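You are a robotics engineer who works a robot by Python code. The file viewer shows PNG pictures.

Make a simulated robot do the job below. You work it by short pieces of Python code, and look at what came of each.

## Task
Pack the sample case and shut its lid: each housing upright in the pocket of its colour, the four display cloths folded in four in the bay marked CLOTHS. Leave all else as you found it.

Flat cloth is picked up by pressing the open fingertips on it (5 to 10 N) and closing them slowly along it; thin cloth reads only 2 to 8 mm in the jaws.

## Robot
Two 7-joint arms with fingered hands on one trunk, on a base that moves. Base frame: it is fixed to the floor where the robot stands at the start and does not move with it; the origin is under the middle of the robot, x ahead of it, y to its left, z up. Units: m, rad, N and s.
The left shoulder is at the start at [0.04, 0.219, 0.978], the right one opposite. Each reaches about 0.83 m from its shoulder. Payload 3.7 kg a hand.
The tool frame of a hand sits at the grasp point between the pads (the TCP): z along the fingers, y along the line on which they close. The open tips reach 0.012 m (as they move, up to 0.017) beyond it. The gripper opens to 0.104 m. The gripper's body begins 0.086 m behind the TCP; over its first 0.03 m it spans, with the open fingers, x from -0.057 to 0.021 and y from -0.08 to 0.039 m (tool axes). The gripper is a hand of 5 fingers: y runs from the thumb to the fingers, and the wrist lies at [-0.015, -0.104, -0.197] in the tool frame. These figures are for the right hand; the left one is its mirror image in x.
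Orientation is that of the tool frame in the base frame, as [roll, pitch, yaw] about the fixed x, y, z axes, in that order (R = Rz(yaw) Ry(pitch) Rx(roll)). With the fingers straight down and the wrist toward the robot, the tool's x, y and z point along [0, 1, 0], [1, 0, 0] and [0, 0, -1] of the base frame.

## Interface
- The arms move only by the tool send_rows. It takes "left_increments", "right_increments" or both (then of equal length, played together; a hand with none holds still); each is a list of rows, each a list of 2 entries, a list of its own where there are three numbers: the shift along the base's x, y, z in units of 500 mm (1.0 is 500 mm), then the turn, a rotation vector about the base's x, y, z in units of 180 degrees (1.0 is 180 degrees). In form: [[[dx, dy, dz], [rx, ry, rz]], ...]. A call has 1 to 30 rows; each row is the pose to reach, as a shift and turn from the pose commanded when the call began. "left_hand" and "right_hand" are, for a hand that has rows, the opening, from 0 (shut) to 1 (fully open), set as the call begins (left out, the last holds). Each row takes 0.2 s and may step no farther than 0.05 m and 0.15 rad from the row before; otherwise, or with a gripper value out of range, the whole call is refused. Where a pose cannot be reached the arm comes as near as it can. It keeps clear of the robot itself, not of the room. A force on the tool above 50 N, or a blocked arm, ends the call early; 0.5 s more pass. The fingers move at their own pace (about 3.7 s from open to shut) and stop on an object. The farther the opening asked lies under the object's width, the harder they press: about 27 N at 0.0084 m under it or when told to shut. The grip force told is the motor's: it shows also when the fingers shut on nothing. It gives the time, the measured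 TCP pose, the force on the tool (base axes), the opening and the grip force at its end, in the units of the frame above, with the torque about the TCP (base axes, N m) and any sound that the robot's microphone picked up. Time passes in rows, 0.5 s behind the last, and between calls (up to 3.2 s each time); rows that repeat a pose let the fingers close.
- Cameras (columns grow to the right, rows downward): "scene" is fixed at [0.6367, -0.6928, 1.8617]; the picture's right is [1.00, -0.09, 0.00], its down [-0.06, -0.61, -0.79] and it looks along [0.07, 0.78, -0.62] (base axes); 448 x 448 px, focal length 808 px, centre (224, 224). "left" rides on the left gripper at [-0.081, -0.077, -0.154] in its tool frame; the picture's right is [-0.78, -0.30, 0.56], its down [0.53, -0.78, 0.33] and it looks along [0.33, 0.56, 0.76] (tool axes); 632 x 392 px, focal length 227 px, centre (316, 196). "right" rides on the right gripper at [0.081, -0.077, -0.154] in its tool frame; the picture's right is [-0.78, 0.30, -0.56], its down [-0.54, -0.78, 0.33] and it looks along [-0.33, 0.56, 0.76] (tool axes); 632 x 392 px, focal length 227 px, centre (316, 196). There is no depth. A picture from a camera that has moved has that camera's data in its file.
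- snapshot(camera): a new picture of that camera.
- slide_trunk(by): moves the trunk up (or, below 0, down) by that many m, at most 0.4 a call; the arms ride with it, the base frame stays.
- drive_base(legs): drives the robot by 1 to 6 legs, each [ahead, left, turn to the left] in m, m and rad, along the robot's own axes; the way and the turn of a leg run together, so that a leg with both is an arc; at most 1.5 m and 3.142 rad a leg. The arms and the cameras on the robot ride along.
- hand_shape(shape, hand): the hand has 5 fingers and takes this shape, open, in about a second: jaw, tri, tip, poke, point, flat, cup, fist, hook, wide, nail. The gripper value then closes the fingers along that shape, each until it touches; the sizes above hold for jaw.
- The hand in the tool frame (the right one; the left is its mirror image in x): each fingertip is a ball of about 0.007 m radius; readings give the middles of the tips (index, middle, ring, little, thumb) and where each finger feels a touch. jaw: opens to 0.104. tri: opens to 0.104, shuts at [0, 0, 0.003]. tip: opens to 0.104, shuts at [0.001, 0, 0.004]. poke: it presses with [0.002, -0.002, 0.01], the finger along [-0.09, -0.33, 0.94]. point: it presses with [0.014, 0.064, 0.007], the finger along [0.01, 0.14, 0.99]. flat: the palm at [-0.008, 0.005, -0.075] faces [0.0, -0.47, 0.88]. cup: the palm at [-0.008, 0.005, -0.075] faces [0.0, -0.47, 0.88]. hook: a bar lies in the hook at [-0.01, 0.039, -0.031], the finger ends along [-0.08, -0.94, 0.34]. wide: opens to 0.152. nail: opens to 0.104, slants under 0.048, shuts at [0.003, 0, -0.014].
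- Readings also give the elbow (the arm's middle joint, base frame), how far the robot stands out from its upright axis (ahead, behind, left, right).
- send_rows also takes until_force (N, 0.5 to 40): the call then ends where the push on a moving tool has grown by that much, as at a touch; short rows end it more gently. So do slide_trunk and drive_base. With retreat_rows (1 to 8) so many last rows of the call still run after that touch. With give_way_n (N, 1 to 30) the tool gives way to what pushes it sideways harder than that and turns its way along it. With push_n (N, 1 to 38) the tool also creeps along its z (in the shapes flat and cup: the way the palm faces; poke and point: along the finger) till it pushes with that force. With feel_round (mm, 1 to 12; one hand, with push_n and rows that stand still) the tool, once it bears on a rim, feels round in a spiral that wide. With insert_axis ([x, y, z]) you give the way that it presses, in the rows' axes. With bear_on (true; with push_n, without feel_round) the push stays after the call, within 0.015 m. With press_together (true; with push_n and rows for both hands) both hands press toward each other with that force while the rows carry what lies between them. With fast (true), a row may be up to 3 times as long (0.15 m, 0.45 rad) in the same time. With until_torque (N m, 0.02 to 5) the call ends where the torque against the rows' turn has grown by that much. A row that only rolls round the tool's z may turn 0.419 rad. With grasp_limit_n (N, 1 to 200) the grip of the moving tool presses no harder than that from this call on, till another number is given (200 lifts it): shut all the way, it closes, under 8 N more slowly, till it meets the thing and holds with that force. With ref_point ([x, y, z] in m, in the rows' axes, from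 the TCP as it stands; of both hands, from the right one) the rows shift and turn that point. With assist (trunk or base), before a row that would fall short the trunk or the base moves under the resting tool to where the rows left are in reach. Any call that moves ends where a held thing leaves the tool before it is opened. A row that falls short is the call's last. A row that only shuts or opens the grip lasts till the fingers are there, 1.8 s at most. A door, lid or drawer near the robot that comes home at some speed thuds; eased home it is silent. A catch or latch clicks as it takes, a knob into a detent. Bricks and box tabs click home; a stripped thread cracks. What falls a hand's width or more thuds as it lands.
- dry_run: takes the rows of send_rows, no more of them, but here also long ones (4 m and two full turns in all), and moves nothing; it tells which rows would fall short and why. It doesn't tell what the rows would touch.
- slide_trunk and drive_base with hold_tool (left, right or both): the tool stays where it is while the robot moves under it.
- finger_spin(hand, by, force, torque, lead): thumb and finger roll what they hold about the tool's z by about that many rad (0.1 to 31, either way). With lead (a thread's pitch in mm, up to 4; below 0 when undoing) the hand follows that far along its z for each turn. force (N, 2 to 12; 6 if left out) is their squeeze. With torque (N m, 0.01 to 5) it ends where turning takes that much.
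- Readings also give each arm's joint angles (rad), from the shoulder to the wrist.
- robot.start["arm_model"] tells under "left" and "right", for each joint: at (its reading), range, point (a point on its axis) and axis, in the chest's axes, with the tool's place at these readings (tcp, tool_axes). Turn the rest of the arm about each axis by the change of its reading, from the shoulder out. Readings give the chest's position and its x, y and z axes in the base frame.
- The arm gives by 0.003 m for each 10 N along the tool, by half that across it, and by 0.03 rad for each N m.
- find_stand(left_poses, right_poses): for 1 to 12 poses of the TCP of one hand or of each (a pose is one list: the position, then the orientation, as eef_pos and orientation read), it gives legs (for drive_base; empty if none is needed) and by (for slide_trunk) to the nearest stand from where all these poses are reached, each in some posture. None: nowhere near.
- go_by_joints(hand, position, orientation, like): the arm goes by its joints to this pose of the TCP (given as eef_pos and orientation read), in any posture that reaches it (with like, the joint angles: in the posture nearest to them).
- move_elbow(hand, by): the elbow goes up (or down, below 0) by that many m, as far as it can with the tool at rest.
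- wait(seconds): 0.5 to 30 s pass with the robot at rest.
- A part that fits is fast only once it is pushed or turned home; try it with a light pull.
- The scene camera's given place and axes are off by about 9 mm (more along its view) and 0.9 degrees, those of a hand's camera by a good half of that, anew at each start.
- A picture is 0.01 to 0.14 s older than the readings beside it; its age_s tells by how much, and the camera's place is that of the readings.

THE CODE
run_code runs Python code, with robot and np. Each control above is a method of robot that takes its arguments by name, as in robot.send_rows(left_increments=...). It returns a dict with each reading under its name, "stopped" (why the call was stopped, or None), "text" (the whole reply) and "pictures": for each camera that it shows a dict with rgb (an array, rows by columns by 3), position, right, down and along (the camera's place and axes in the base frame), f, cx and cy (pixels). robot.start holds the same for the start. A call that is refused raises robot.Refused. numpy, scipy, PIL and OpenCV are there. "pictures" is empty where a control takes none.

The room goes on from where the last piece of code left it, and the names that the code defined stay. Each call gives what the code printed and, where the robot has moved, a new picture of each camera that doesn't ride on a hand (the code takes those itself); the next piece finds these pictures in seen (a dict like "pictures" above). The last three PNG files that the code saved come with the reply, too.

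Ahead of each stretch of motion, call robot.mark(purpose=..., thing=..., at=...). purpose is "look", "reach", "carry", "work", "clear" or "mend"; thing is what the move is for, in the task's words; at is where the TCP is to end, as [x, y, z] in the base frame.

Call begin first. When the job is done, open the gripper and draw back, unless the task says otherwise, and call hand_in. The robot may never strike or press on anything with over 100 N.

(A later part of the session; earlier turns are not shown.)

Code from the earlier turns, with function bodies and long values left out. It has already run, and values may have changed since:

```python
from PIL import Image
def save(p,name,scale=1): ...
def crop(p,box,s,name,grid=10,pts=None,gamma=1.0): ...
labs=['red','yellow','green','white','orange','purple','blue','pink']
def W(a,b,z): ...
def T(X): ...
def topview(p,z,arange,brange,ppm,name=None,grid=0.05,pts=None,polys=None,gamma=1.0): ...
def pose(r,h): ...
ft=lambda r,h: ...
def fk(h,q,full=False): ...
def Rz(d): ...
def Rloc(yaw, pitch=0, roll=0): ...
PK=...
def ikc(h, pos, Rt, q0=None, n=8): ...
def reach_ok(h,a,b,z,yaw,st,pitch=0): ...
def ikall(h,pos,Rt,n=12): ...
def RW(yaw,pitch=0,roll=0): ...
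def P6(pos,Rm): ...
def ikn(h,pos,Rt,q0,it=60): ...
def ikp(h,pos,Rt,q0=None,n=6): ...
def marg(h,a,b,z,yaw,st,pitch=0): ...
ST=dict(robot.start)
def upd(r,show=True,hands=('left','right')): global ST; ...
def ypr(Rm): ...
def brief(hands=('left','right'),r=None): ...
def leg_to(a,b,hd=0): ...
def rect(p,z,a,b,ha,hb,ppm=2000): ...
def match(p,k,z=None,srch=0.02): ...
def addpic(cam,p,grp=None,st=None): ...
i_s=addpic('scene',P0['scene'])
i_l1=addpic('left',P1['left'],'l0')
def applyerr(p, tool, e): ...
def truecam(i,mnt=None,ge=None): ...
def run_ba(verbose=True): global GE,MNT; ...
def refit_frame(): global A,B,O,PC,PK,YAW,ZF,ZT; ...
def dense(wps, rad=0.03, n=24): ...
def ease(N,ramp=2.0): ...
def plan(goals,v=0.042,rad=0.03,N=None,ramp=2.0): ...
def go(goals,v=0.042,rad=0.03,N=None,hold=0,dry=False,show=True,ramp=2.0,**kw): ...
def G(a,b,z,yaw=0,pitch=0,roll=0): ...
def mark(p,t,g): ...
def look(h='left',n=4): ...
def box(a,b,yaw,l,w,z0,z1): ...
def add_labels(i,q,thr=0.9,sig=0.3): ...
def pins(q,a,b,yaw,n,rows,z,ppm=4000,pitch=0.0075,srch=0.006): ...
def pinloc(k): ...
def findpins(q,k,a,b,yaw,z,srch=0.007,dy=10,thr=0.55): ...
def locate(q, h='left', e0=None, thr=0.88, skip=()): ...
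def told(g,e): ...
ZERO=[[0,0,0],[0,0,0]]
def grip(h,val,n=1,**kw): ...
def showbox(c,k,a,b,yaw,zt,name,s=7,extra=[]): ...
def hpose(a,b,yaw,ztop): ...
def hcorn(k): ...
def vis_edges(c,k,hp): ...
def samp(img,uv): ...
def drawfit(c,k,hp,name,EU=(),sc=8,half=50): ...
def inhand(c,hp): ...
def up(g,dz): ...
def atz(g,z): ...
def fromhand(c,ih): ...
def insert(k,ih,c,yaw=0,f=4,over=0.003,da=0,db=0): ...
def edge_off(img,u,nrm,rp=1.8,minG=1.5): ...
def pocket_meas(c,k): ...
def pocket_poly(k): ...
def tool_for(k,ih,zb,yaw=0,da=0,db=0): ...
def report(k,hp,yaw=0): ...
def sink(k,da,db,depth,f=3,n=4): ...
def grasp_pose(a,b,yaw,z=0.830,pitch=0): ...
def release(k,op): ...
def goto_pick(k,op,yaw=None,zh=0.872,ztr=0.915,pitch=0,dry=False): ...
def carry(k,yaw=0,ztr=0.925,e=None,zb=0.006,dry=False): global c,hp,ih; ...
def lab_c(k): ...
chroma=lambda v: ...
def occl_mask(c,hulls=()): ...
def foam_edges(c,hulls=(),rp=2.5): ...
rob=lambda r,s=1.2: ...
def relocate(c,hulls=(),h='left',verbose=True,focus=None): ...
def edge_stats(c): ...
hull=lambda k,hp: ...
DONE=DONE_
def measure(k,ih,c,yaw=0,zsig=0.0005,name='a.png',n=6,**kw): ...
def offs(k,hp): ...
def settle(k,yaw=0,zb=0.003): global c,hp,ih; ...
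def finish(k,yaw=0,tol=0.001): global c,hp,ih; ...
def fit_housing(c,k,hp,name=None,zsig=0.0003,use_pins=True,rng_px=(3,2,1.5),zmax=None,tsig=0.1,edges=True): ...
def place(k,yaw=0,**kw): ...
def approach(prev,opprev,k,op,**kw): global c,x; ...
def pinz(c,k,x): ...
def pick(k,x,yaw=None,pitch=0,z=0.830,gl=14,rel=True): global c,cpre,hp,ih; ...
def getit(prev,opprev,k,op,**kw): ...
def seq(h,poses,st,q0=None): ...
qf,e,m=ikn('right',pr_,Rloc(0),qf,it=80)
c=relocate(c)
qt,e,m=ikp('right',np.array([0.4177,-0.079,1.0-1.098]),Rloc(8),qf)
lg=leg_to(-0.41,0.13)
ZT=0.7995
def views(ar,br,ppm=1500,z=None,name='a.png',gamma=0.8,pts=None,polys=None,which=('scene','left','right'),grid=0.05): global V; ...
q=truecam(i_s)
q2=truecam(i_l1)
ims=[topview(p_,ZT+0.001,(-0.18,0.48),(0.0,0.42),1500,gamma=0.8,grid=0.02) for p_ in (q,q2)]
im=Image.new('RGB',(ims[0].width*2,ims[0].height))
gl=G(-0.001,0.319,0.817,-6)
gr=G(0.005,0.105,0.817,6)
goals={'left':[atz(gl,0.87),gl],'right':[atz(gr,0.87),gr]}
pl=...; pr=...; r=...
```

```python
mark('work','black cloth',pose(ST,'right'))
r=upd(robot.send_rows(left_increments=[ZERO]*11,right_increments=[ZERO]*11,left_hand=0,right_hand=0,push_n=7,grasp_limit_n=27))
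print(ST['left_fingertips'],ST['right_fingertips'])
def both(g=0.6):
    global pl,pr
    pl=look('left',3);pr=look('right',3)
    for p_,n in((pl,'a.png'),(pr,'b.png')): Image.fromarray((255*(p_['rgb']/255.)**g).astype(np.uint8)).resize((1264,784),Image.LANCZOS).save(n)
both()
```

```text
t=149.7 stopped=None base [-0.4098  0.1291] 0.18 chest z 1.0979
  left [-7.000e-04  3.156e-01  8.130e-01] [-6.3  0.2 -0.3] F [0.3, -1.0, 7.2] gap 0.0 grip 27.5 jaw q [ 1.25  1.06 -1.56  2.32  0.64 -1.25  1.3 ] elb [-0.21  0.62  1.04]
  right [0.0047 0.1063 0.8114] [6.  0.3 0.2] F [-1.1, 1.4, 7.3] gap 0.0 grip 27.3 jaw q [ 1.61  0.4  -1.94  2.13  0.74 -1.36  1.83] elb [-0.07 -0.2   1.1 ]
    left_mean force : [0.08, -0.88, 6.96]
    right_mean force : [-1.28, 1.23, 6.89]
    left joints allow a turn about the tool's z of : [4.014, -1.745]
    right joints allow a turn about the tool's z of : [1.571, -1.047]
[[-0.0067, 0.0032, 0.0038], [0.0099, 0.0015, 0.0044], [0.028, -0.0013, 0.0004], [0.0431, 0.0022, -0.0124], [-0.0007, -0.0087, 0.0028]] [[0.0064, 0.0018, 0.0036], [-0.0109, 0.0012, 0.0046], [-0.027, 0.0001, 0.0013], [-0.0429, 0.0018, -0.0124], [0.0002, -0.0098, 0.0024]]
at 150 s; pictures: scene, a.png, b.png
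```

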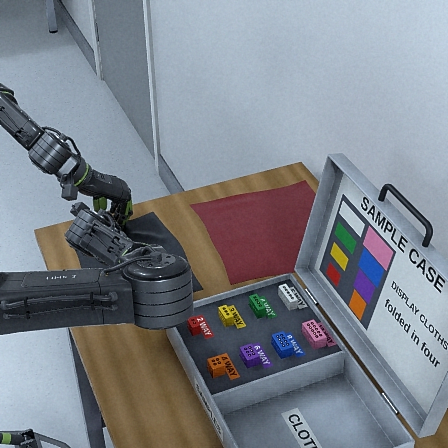

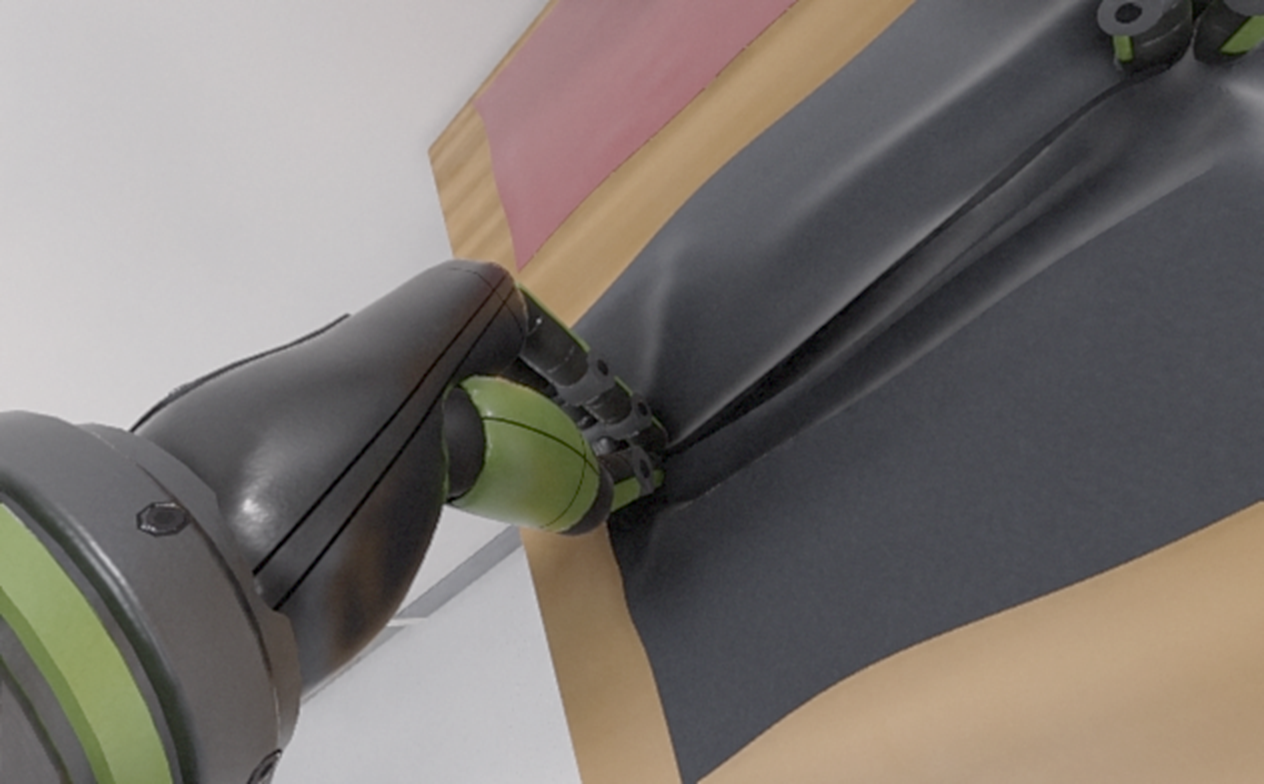

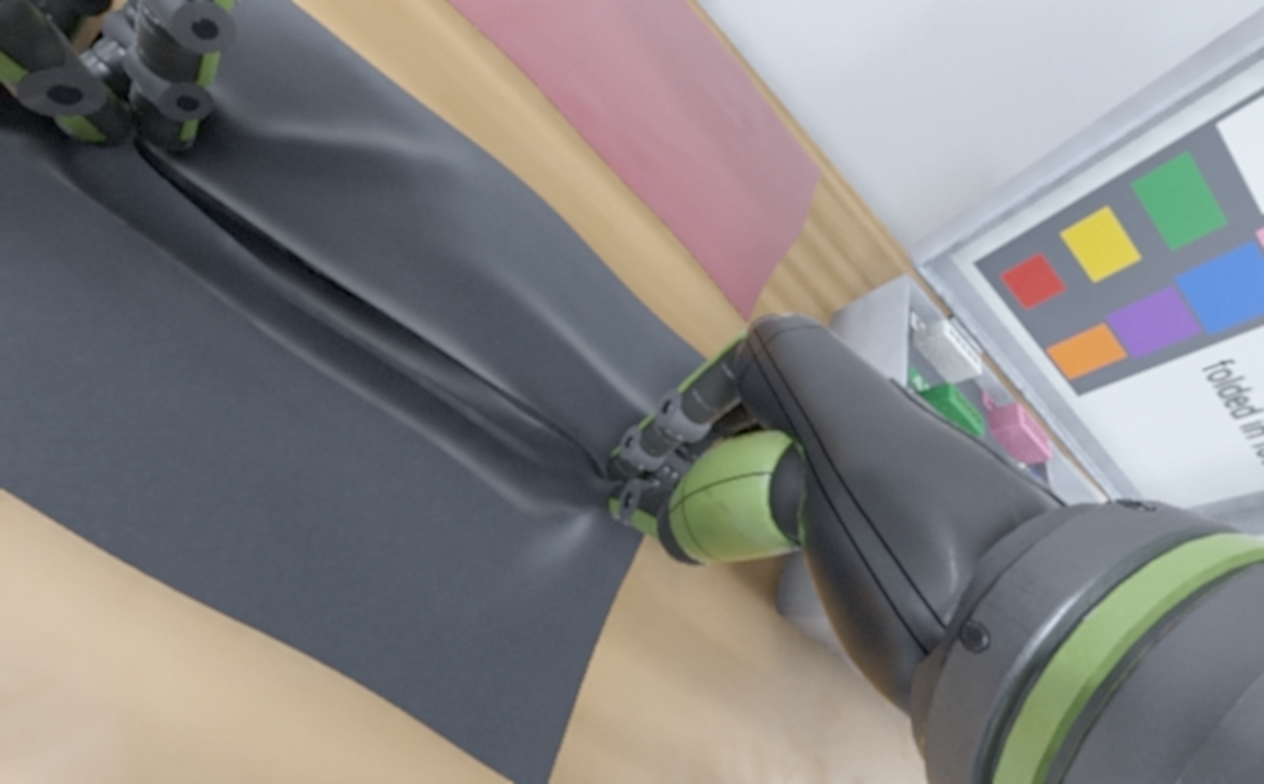

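```python
gl=up(pose(ST,'left'),0.05);gr=up(pose(ST,'right'),0.05)
mark('work','black cloth',gr)
r=go({'left':[gl],'right':[gr]},v=0.015)
both()
```

```text
t=151.4 stopped=None base [-0.4098  0.1291] 0.18 chest z 1.0996
  left [-4.000e-04  3.171e-01  8.597e-01] [-6.2 -0.  -0.2] F [0.3, -2.1, -0.4] gap 0.0 grip 27.0 jaw q [ 1.34  1.07 -1.48  2.36  0.8  -1.33  1.25] elb [-0.21  0.62  1.06]
  right [0.005  0.1051 0.858 ] [5.9 0.1 0.1] F [-0.7, 2.0, 0.1] gap 0.0 grip 26.9 jaw q [ 1.7   0.43 -1.87  2.17  0.88 -1.39  1.78] elb [-0.07 -0.2   1.13]
    left joints allow a turn about the tool's z of : [4.014, -1.745]
    right joints allow a turn about the tool's z of : [1.571, -1.047]
at 151 s; pictures: scene, a.png, b.png
```

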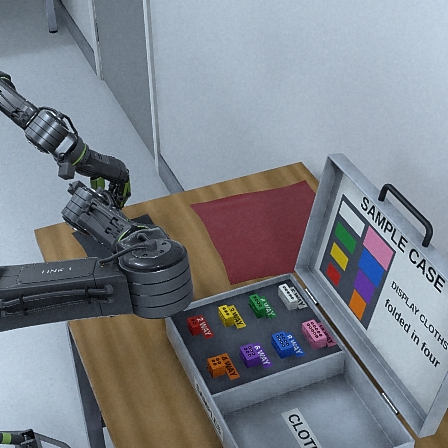

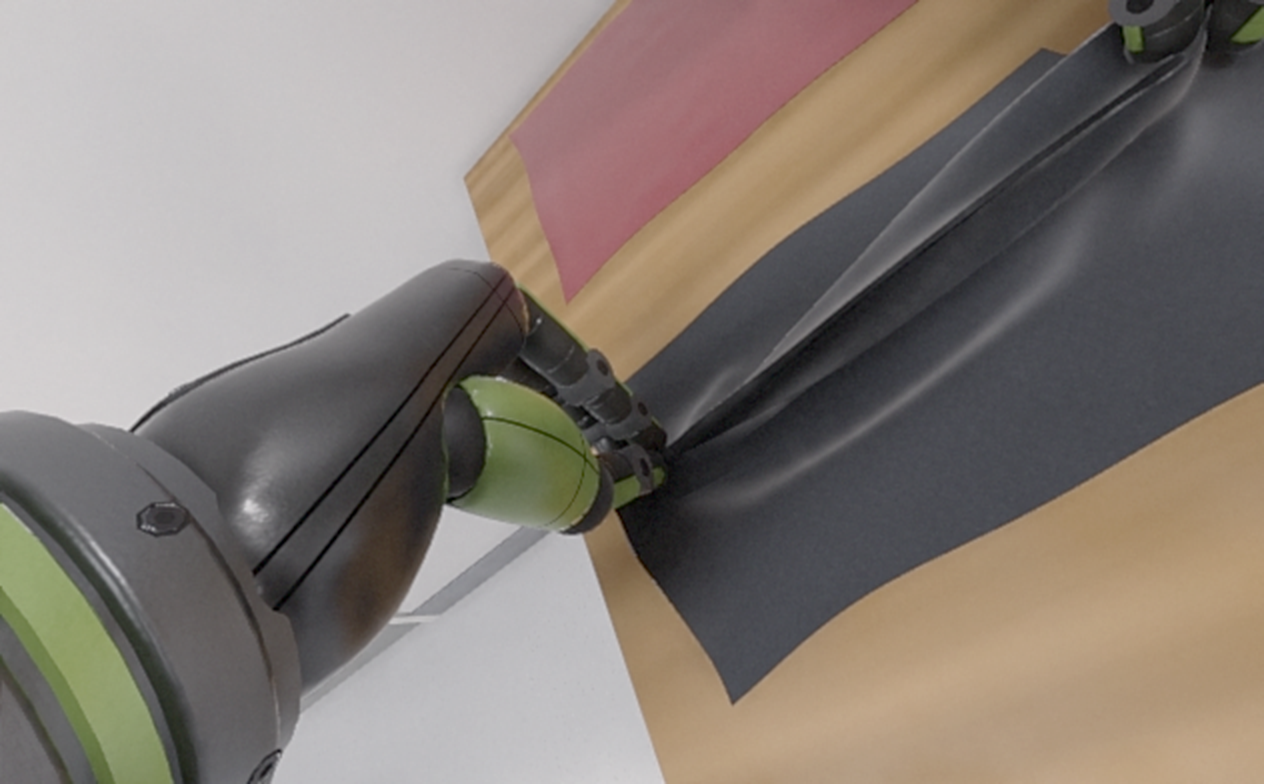

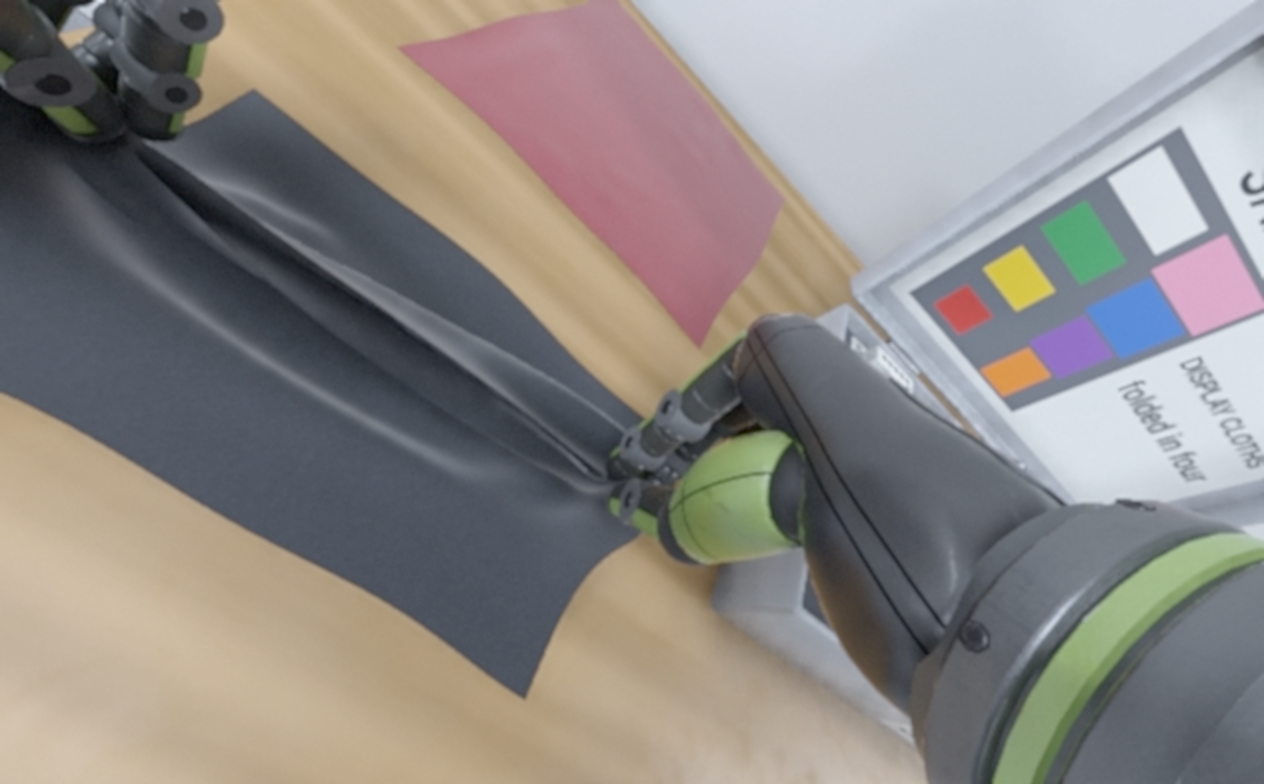

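```python
gl=G(-0.03,0.316,0.95,-6);gr=G(-0.025,0.106,0.95,6)
mark('work','black cloth',gr)
r=go({'left':[gl],'right':[gr]},v=0.02)
both()
```

```text
t=154.0 stopped=None base [-0.4098  0.1291] 0.18 chest z 1.1005
  left [-0.0304  0.316   0.9497] [-5.7  0.2  0.2] F [0.2, -1.0, -0.4] gap 0.0 grip 27.0 jaw q [ 1.56  1.09 -1.34  2.47  1.12 -1.52  1.26] elb [-0.21  0.62  1.1 ]
  right [-0.0252  0.1054  0.9494] [ 6.3 -0.2 -0.1] F [-0.4, 1.3, 0.0] gap 0.0 grip 26.8 jaw q [ 1.89  0.45 -1.69  2.26  1.17 -1.5   1.74] elb [-0.09 -0.21  1.19]
    left joints allow a turn about the tool's z of : [4.189, -1.745]
    right joints allow a turn about the tool's z of : [2.094, -4.363]
at 155 s; pictures: scene, a.png, b.png
```

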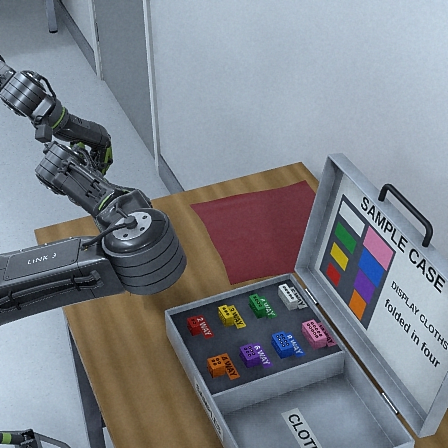

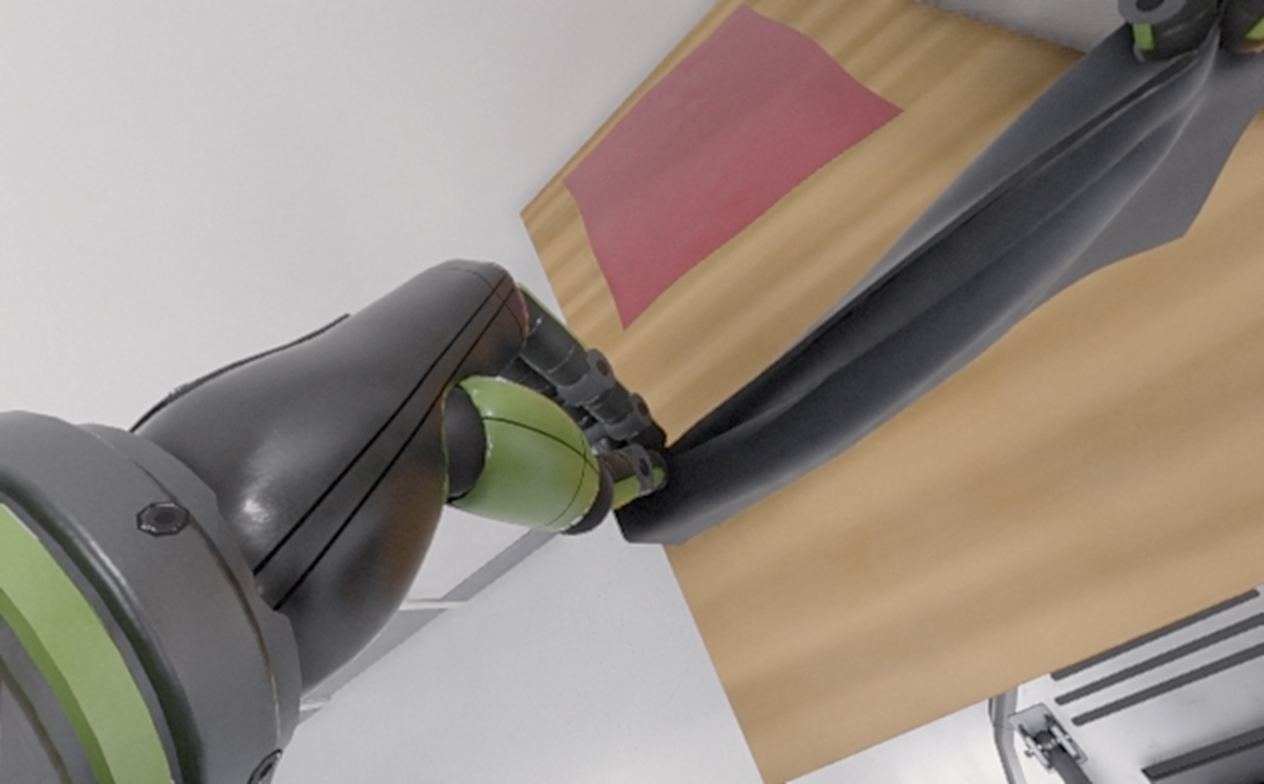

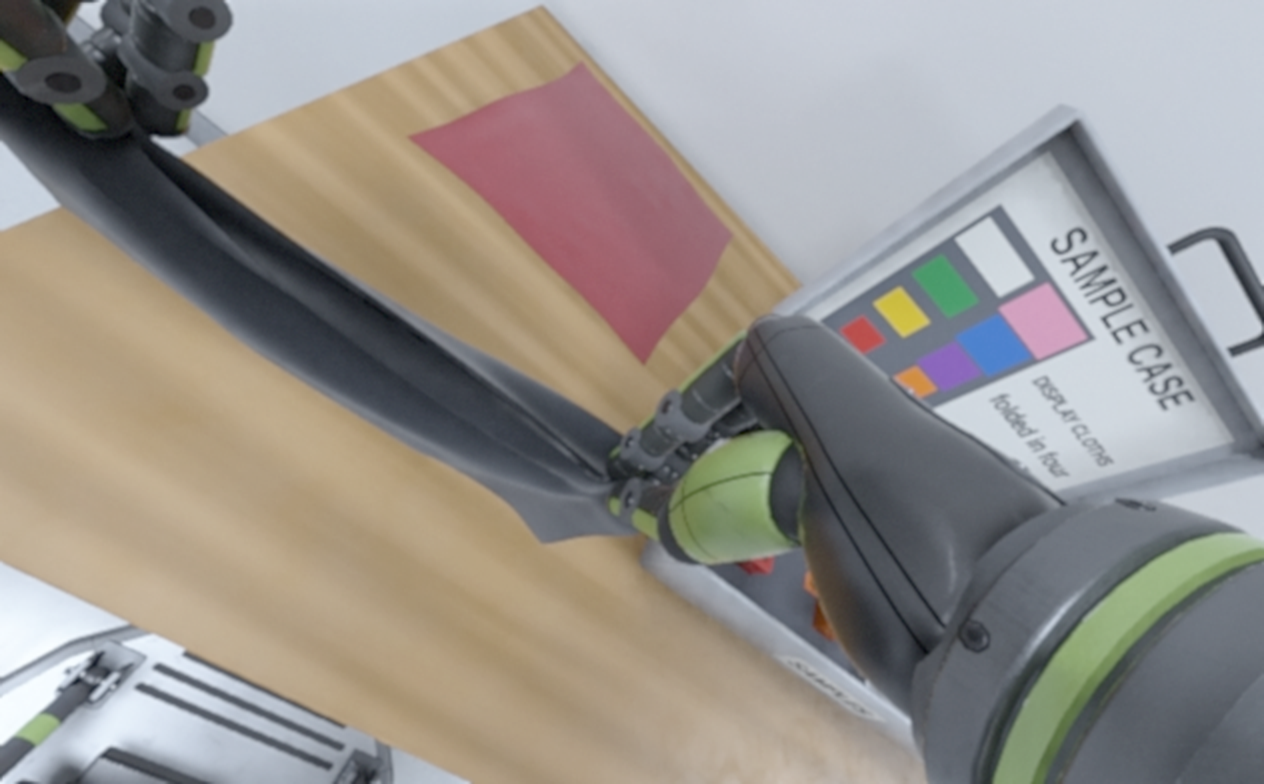

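```python
prof=[(0.0,0.90),(0.055,0.85),(0.105,0.822)]
goals={'left':[G(a-0.003,0.316,z,-6) for a,z in prof],'right':[G(a+0.002,0.106,z,6) for a,z in prof]}
mark('work','black cloth',goals['right'][-1])
r=go(goals,v=0.018)
both()
```

```text
t=157.8 stopped=None base [-0.4098  0.1291] 0.18 chest z 1.0984
  left [0.1018 0.3159 0.8223] [-6.1 -0.1 -0.2] F [-0.4, -1.0, -0.1] gap 0.0 grip 27.2 jaw q [ 1.31  0.9  -1.5   1.95  0.81 -1.15  1.08] elb [-0.17  0.58  1.04]
  right [0.1068 0.1055 0.8215] [ 5.7 -0.1  0.1] F [-0.6, 1.1, 0.1] gap 0.0 grip 26.6 jaw q [ 1.61  0.39 -1.88  1.78  0.87 -1.17  1.53] elb [-0.07 -0.19  1.11]
    left joints allow a turn about the tool's z of : [3.491, -2.269]
    right joints allow a turn about the tool's z of : [2.443, -0.873]
at 158 s; pictures: scene, a.png, b.png
```

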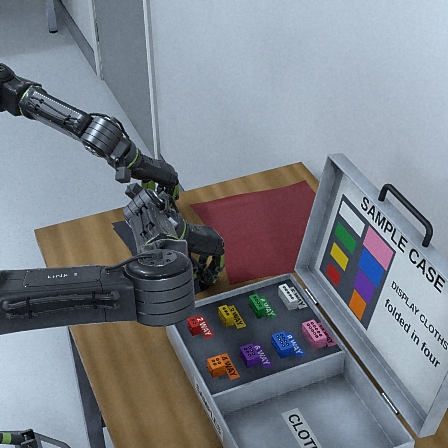

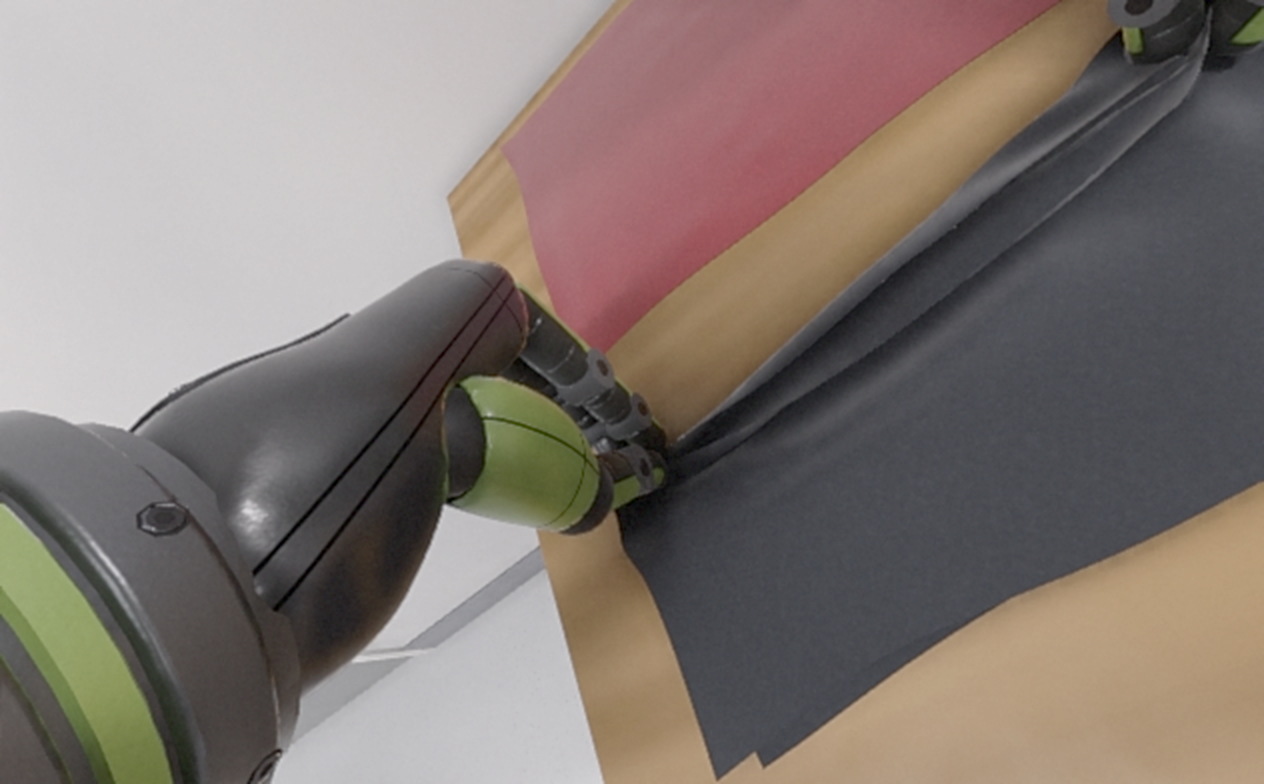

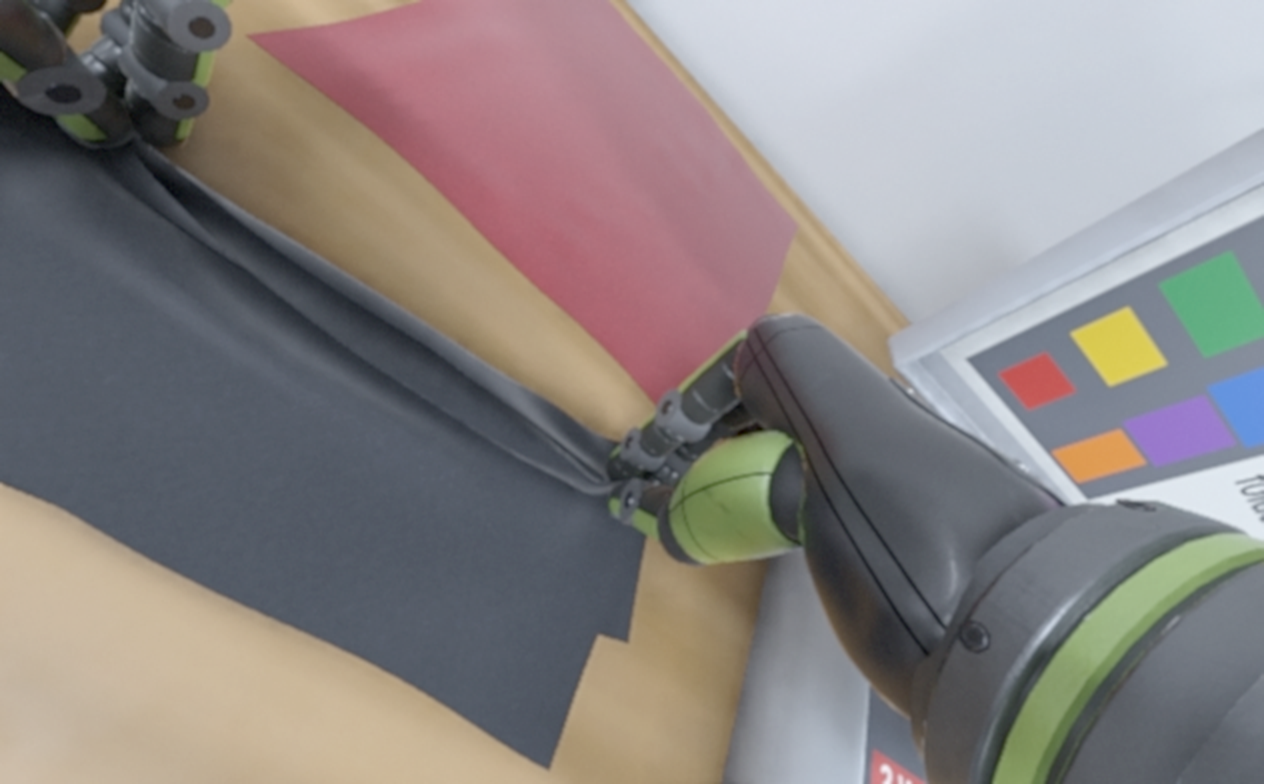

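```python
mark('clear','black cloth',up(pose(ST,'right'),0.08))
r=upd(robot.send_rows(left_increments=[ZERO]*3,right_increments=[ZERO]*3,left_hand=0.35,right_hand=0.35))
r=go({'left':[G(0.09,0.33,0.93,-6)],'right':[G(0.09,0.09,0.93,6)]},v=0.03)
both()
views((-0.08,0.2),(0.02,0.4),2000,name='c.png',which=('left','right'),gamma=0.55,grid=0.02)
```

```text
t=159.6 stopped=None base [-0.4098  0.1291] 0.18 chest z 1.0984
  left [0.1017 0.3164 0.8223] [-6.1  0.  -0.1] F [-0.5, -0.1, -0.4] gap 0.0376 grip 0.1 jaw q [ 1.31  0.9  -1.5   1.95  0.8  -1.15  1.08] elb [-0.17  0.58  1.04]
  right [0.107  0.1052 0.8218] [ 5.7 -0.   0.1] F [0.0, 0.2, 0.4] gap 0.0367 grip 0.1 jaw q [ 1.61  0.39 -1.88  1.78  0.87 -1.17  1.53] elb [-0.07 -0.19  1.11]
    left_mean force : [-0.36, -0.2, -0.35]
    right_mean force : [-0.1, 0.41, 0.32]
    left joints allow a turn about the tool's z of : [3.491, -2.269]
    right joints allow a turn about the tool's z of : [2.443, -0.873]
t=161.4 stopped=None base [-0.4098  0.1291] 0.18 chest z 1.099
  left [0.09   0.3299 0.9292] [-6.1  0.  -0.1] F [-0.3, -0.1, -0.2] gap 0.0376 grip 0.1 jaw q [ 1.5   0.96 -1.39  2.02  1.06 -1.32  0.98] elb [-0.18  0.6   1.09]
  right [0.0894 0.0897 0.9301] [ 6.1 -0.2 -0.1] F [-0.2, -0.2, 0.0] gap 0.037 grip 0.0 jaw q [ 1.82  0.48 -1.77  1.9   1.11 -1.28  1.42] elb [-0.09 -0.22  1.17]
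    left joints allow a turn about the tool's z of : [3.491, -2.618]
    right joints allow a turn about the tool's z of : [2.269, -3.491]
at 161 s; pictures: scene, a.png, b.png, c.png
```

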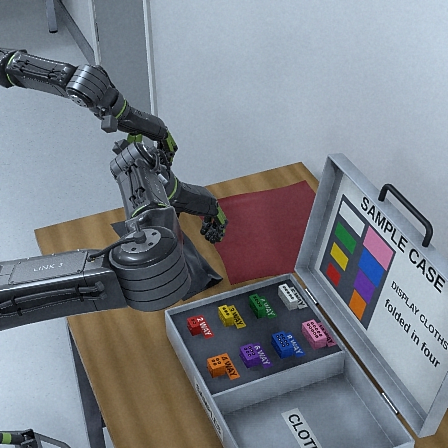

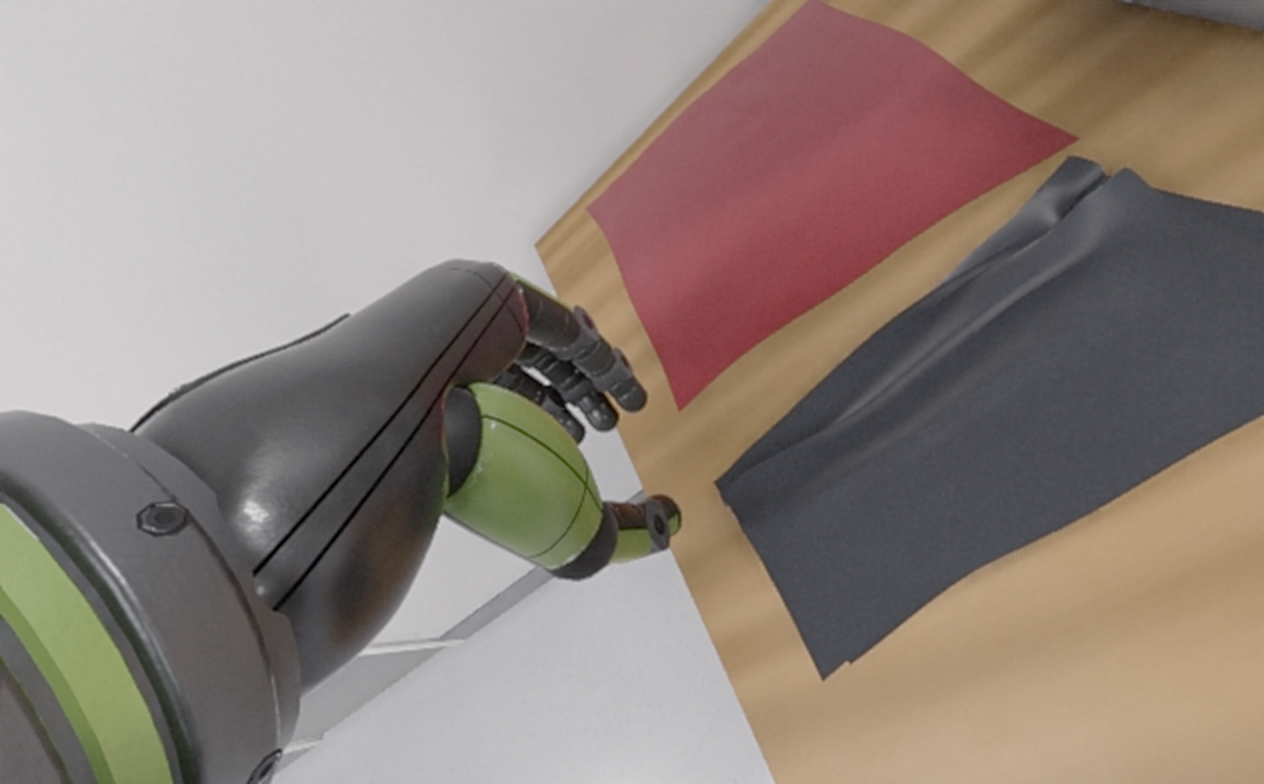

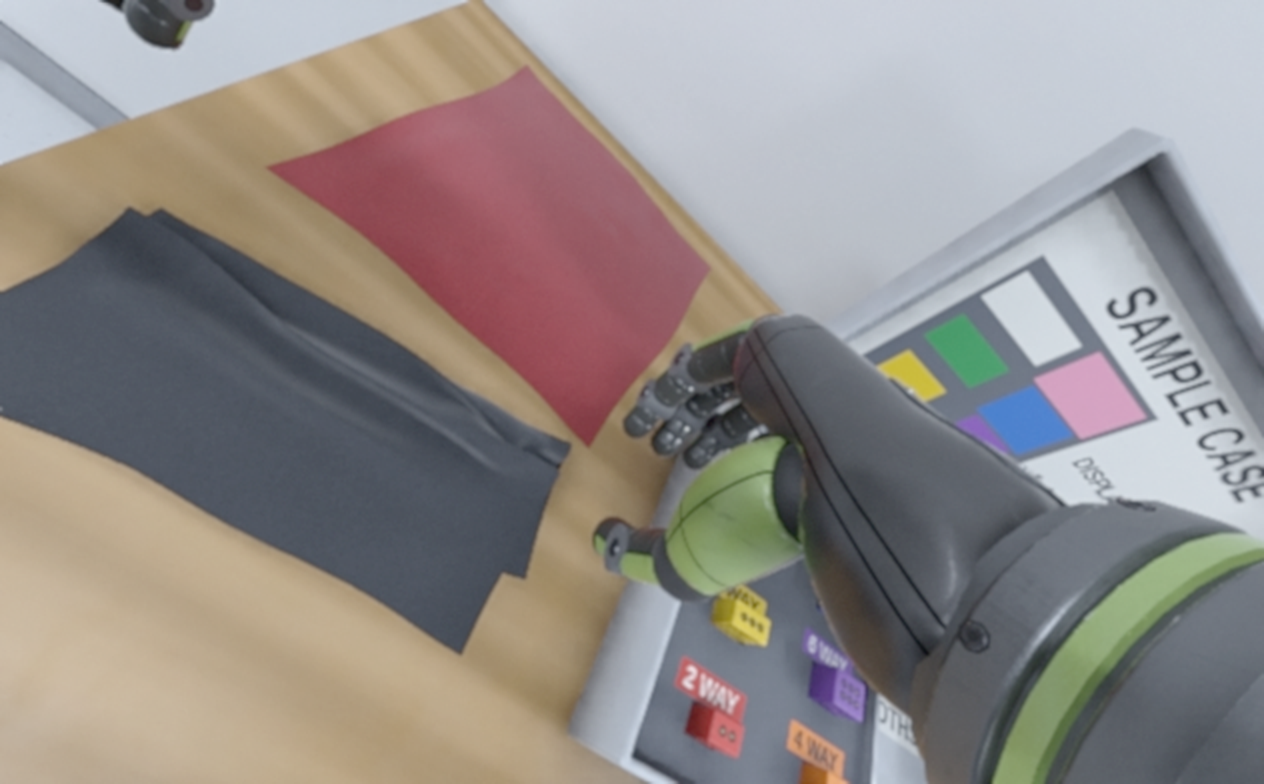

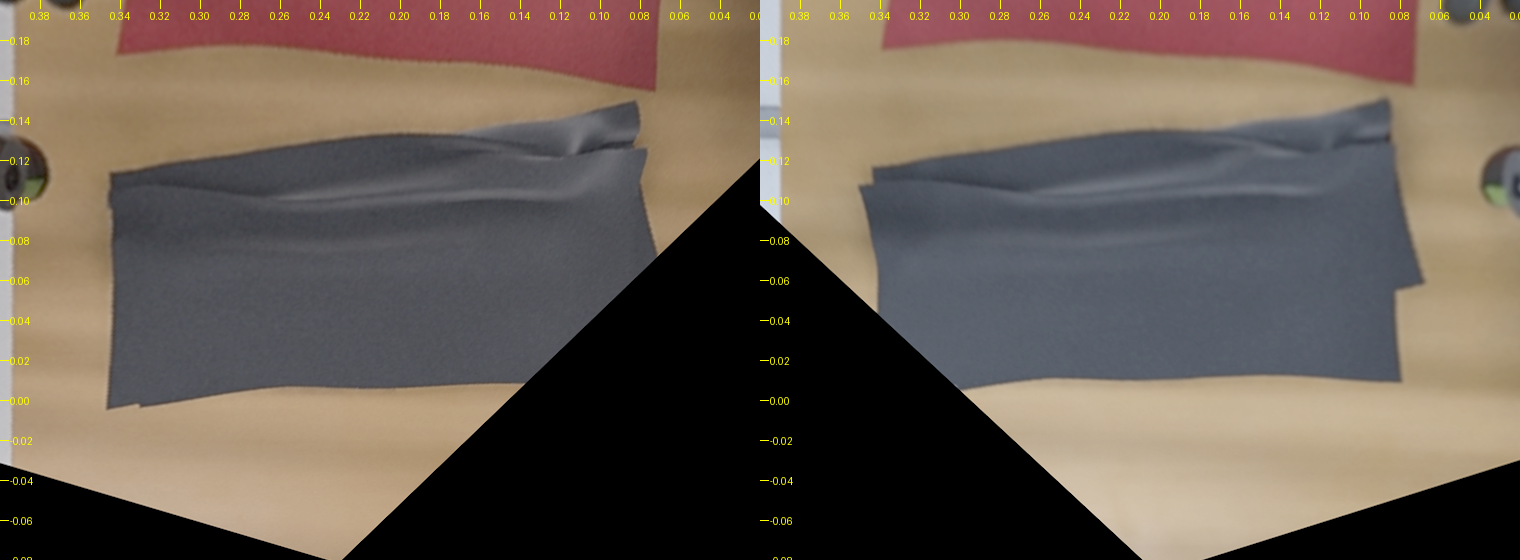

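```python
pr=look('right',12);pl=look('left',12);s=look('scene',12)
def enh(p,box,sc,name,lo=10,hi=110):
    q=dict(p);q['rgb']=(np.clip((p['rgb'].astype(float)-lo)/(hi-lo),0,1)**0.8*255).astype(np.uint8);crop(q,box,sc,name,grid=20)
enh(pr,(170,180,310,335),7,'a.png',20,100)
enh(pl,(330,60,632,350),4,'b.png',10,80)
enh(s,(100,195,240,315),8,'c.png',20,140)
```

```text
at 161 s; pictures: a.png, b.png, c.png
```

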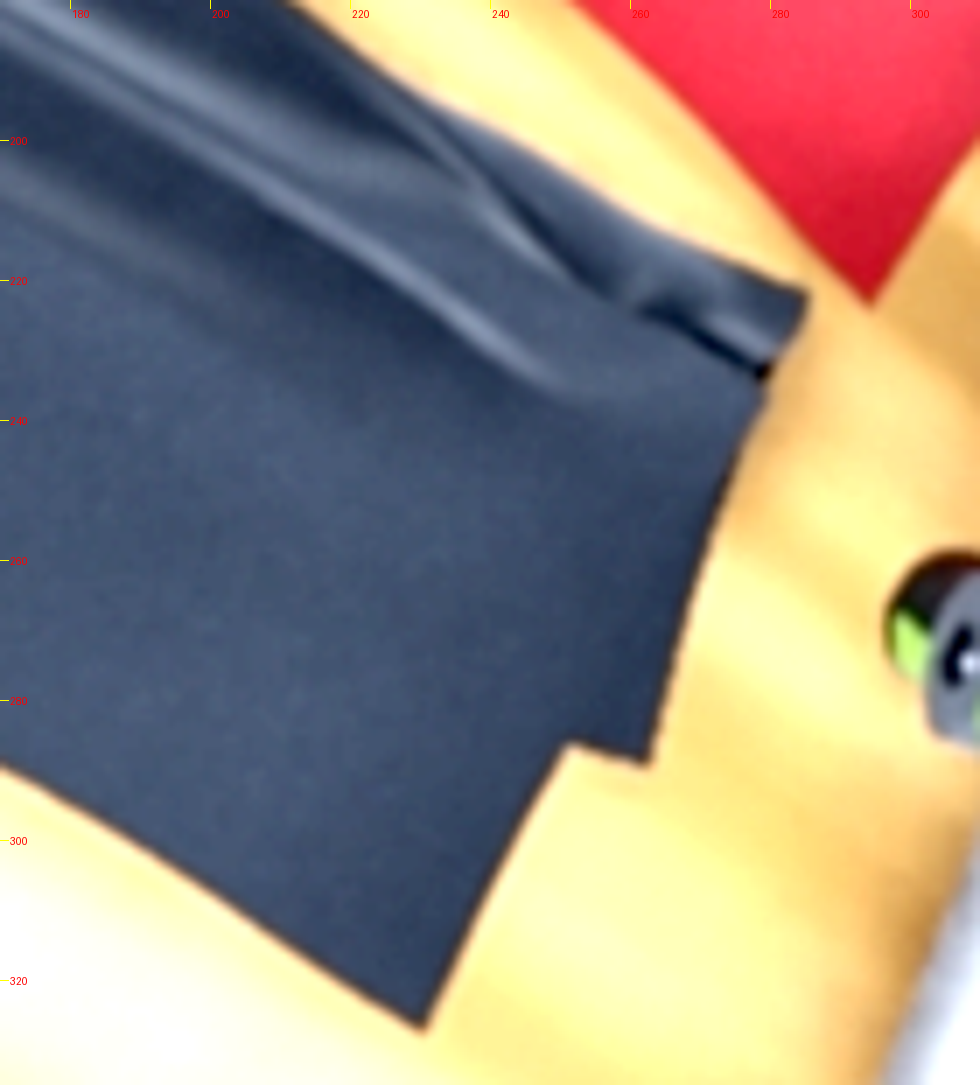

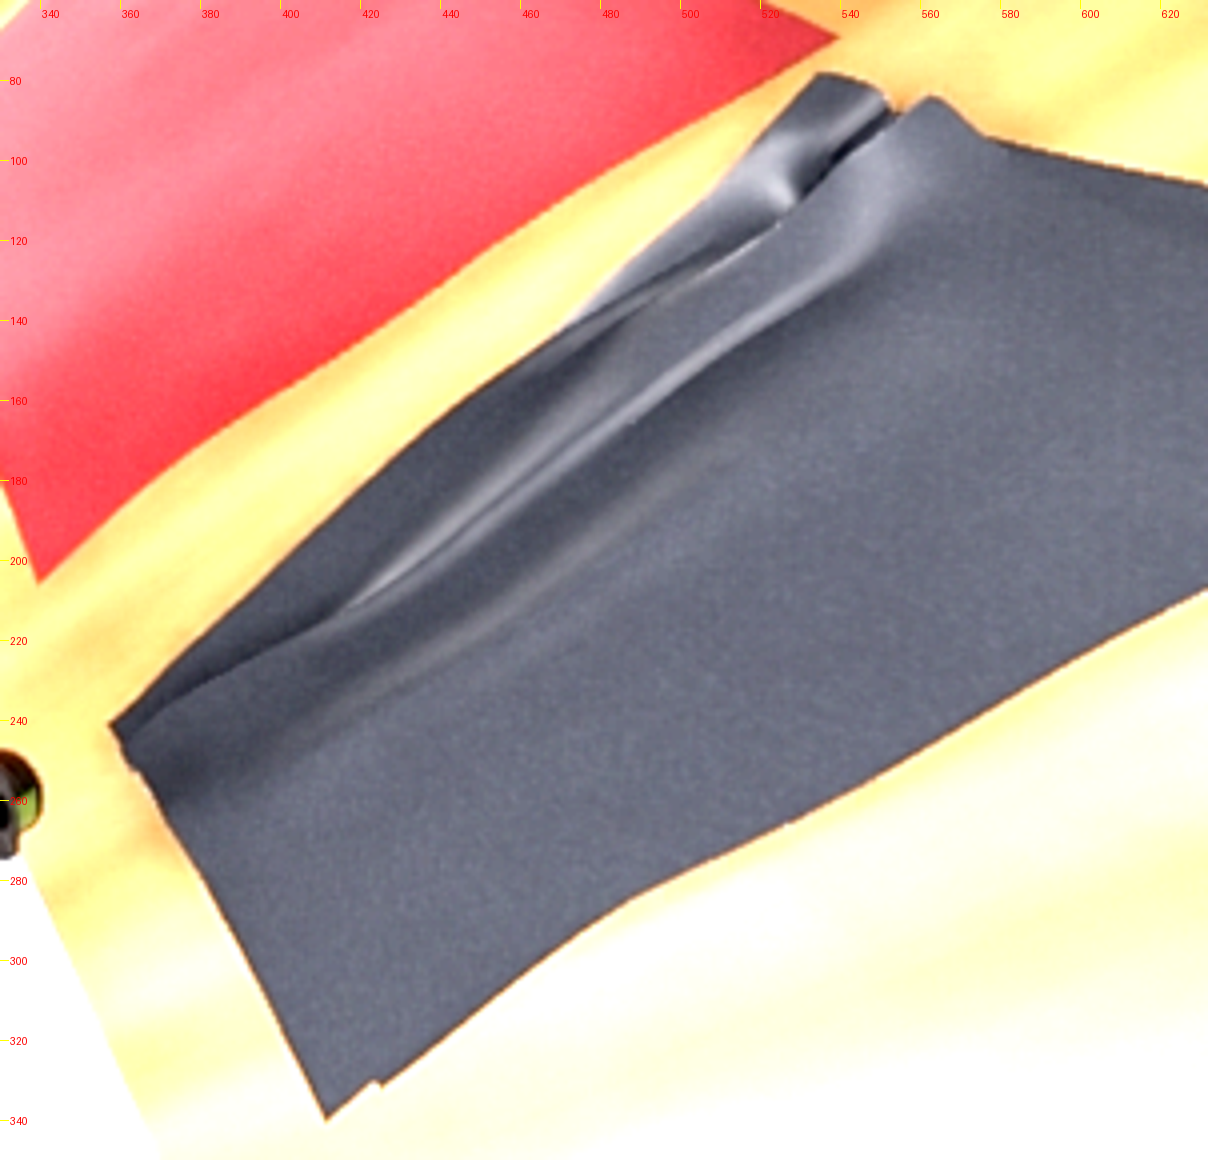

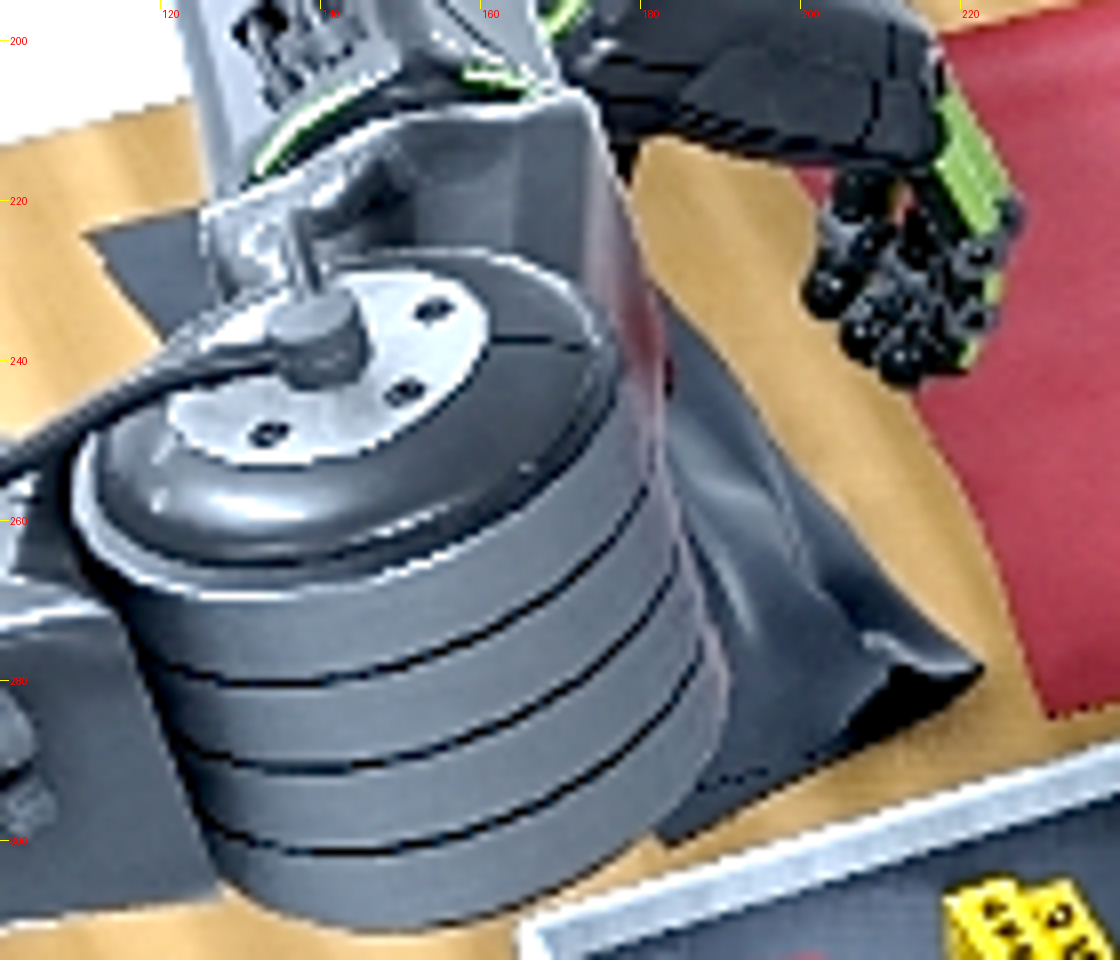

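```python
def tip_pose(h,i,a,b,z,yaw,pitch=0,roll=0):
    Rm=RW(yaw,pitch,roll);return (W(a,b,z)-Rm@np.array(ST[h+'_fingertips'][i]),Rm)
g=tip_pose('right',0,0.066,0.0755,0.8165,4,-12,-12)
mark('mend','black cloth',g)
r=go({'right':[up(g,0.03),g]},v=0.03)
print(T(ft(ST,'right')).round(4))
pr=look('right',6)
topview(pr,0.801,(-0.02,0.13),(0.02,0.16),6000,'a.png',grid=0.01,gamma=0.55,pts=T(ft(ST,'right')))
save(pr,'b.png',2)
```

```text
t=163.2 stopped=None base [-0.4098  0.1291] 0.18 chest z 1.0986
  right [0.0429 0.0696 0.8265] [  4.  -11.7 -11.8] F [0.2, -0.2, 0.0] gap 0.037 grip 0.1 jaw q [ 1.7   0.37 -1.91  1.87  1.12 -1.38  1.45] elb [-0.07 -0.19  1.13]
    right joints allow a turn about the tool's z of : [2.269, -2.967]
[[0.066  0.076  0.8162]
 [0.0681 0.0588 0.8197]
 [0.0707 0.0449 0.8266]
 [0.0766 0.032  0.8414]
 [0.0171 0.0663 0.8288]]
at 163 s; pictures: scene, a.png, b.png
```

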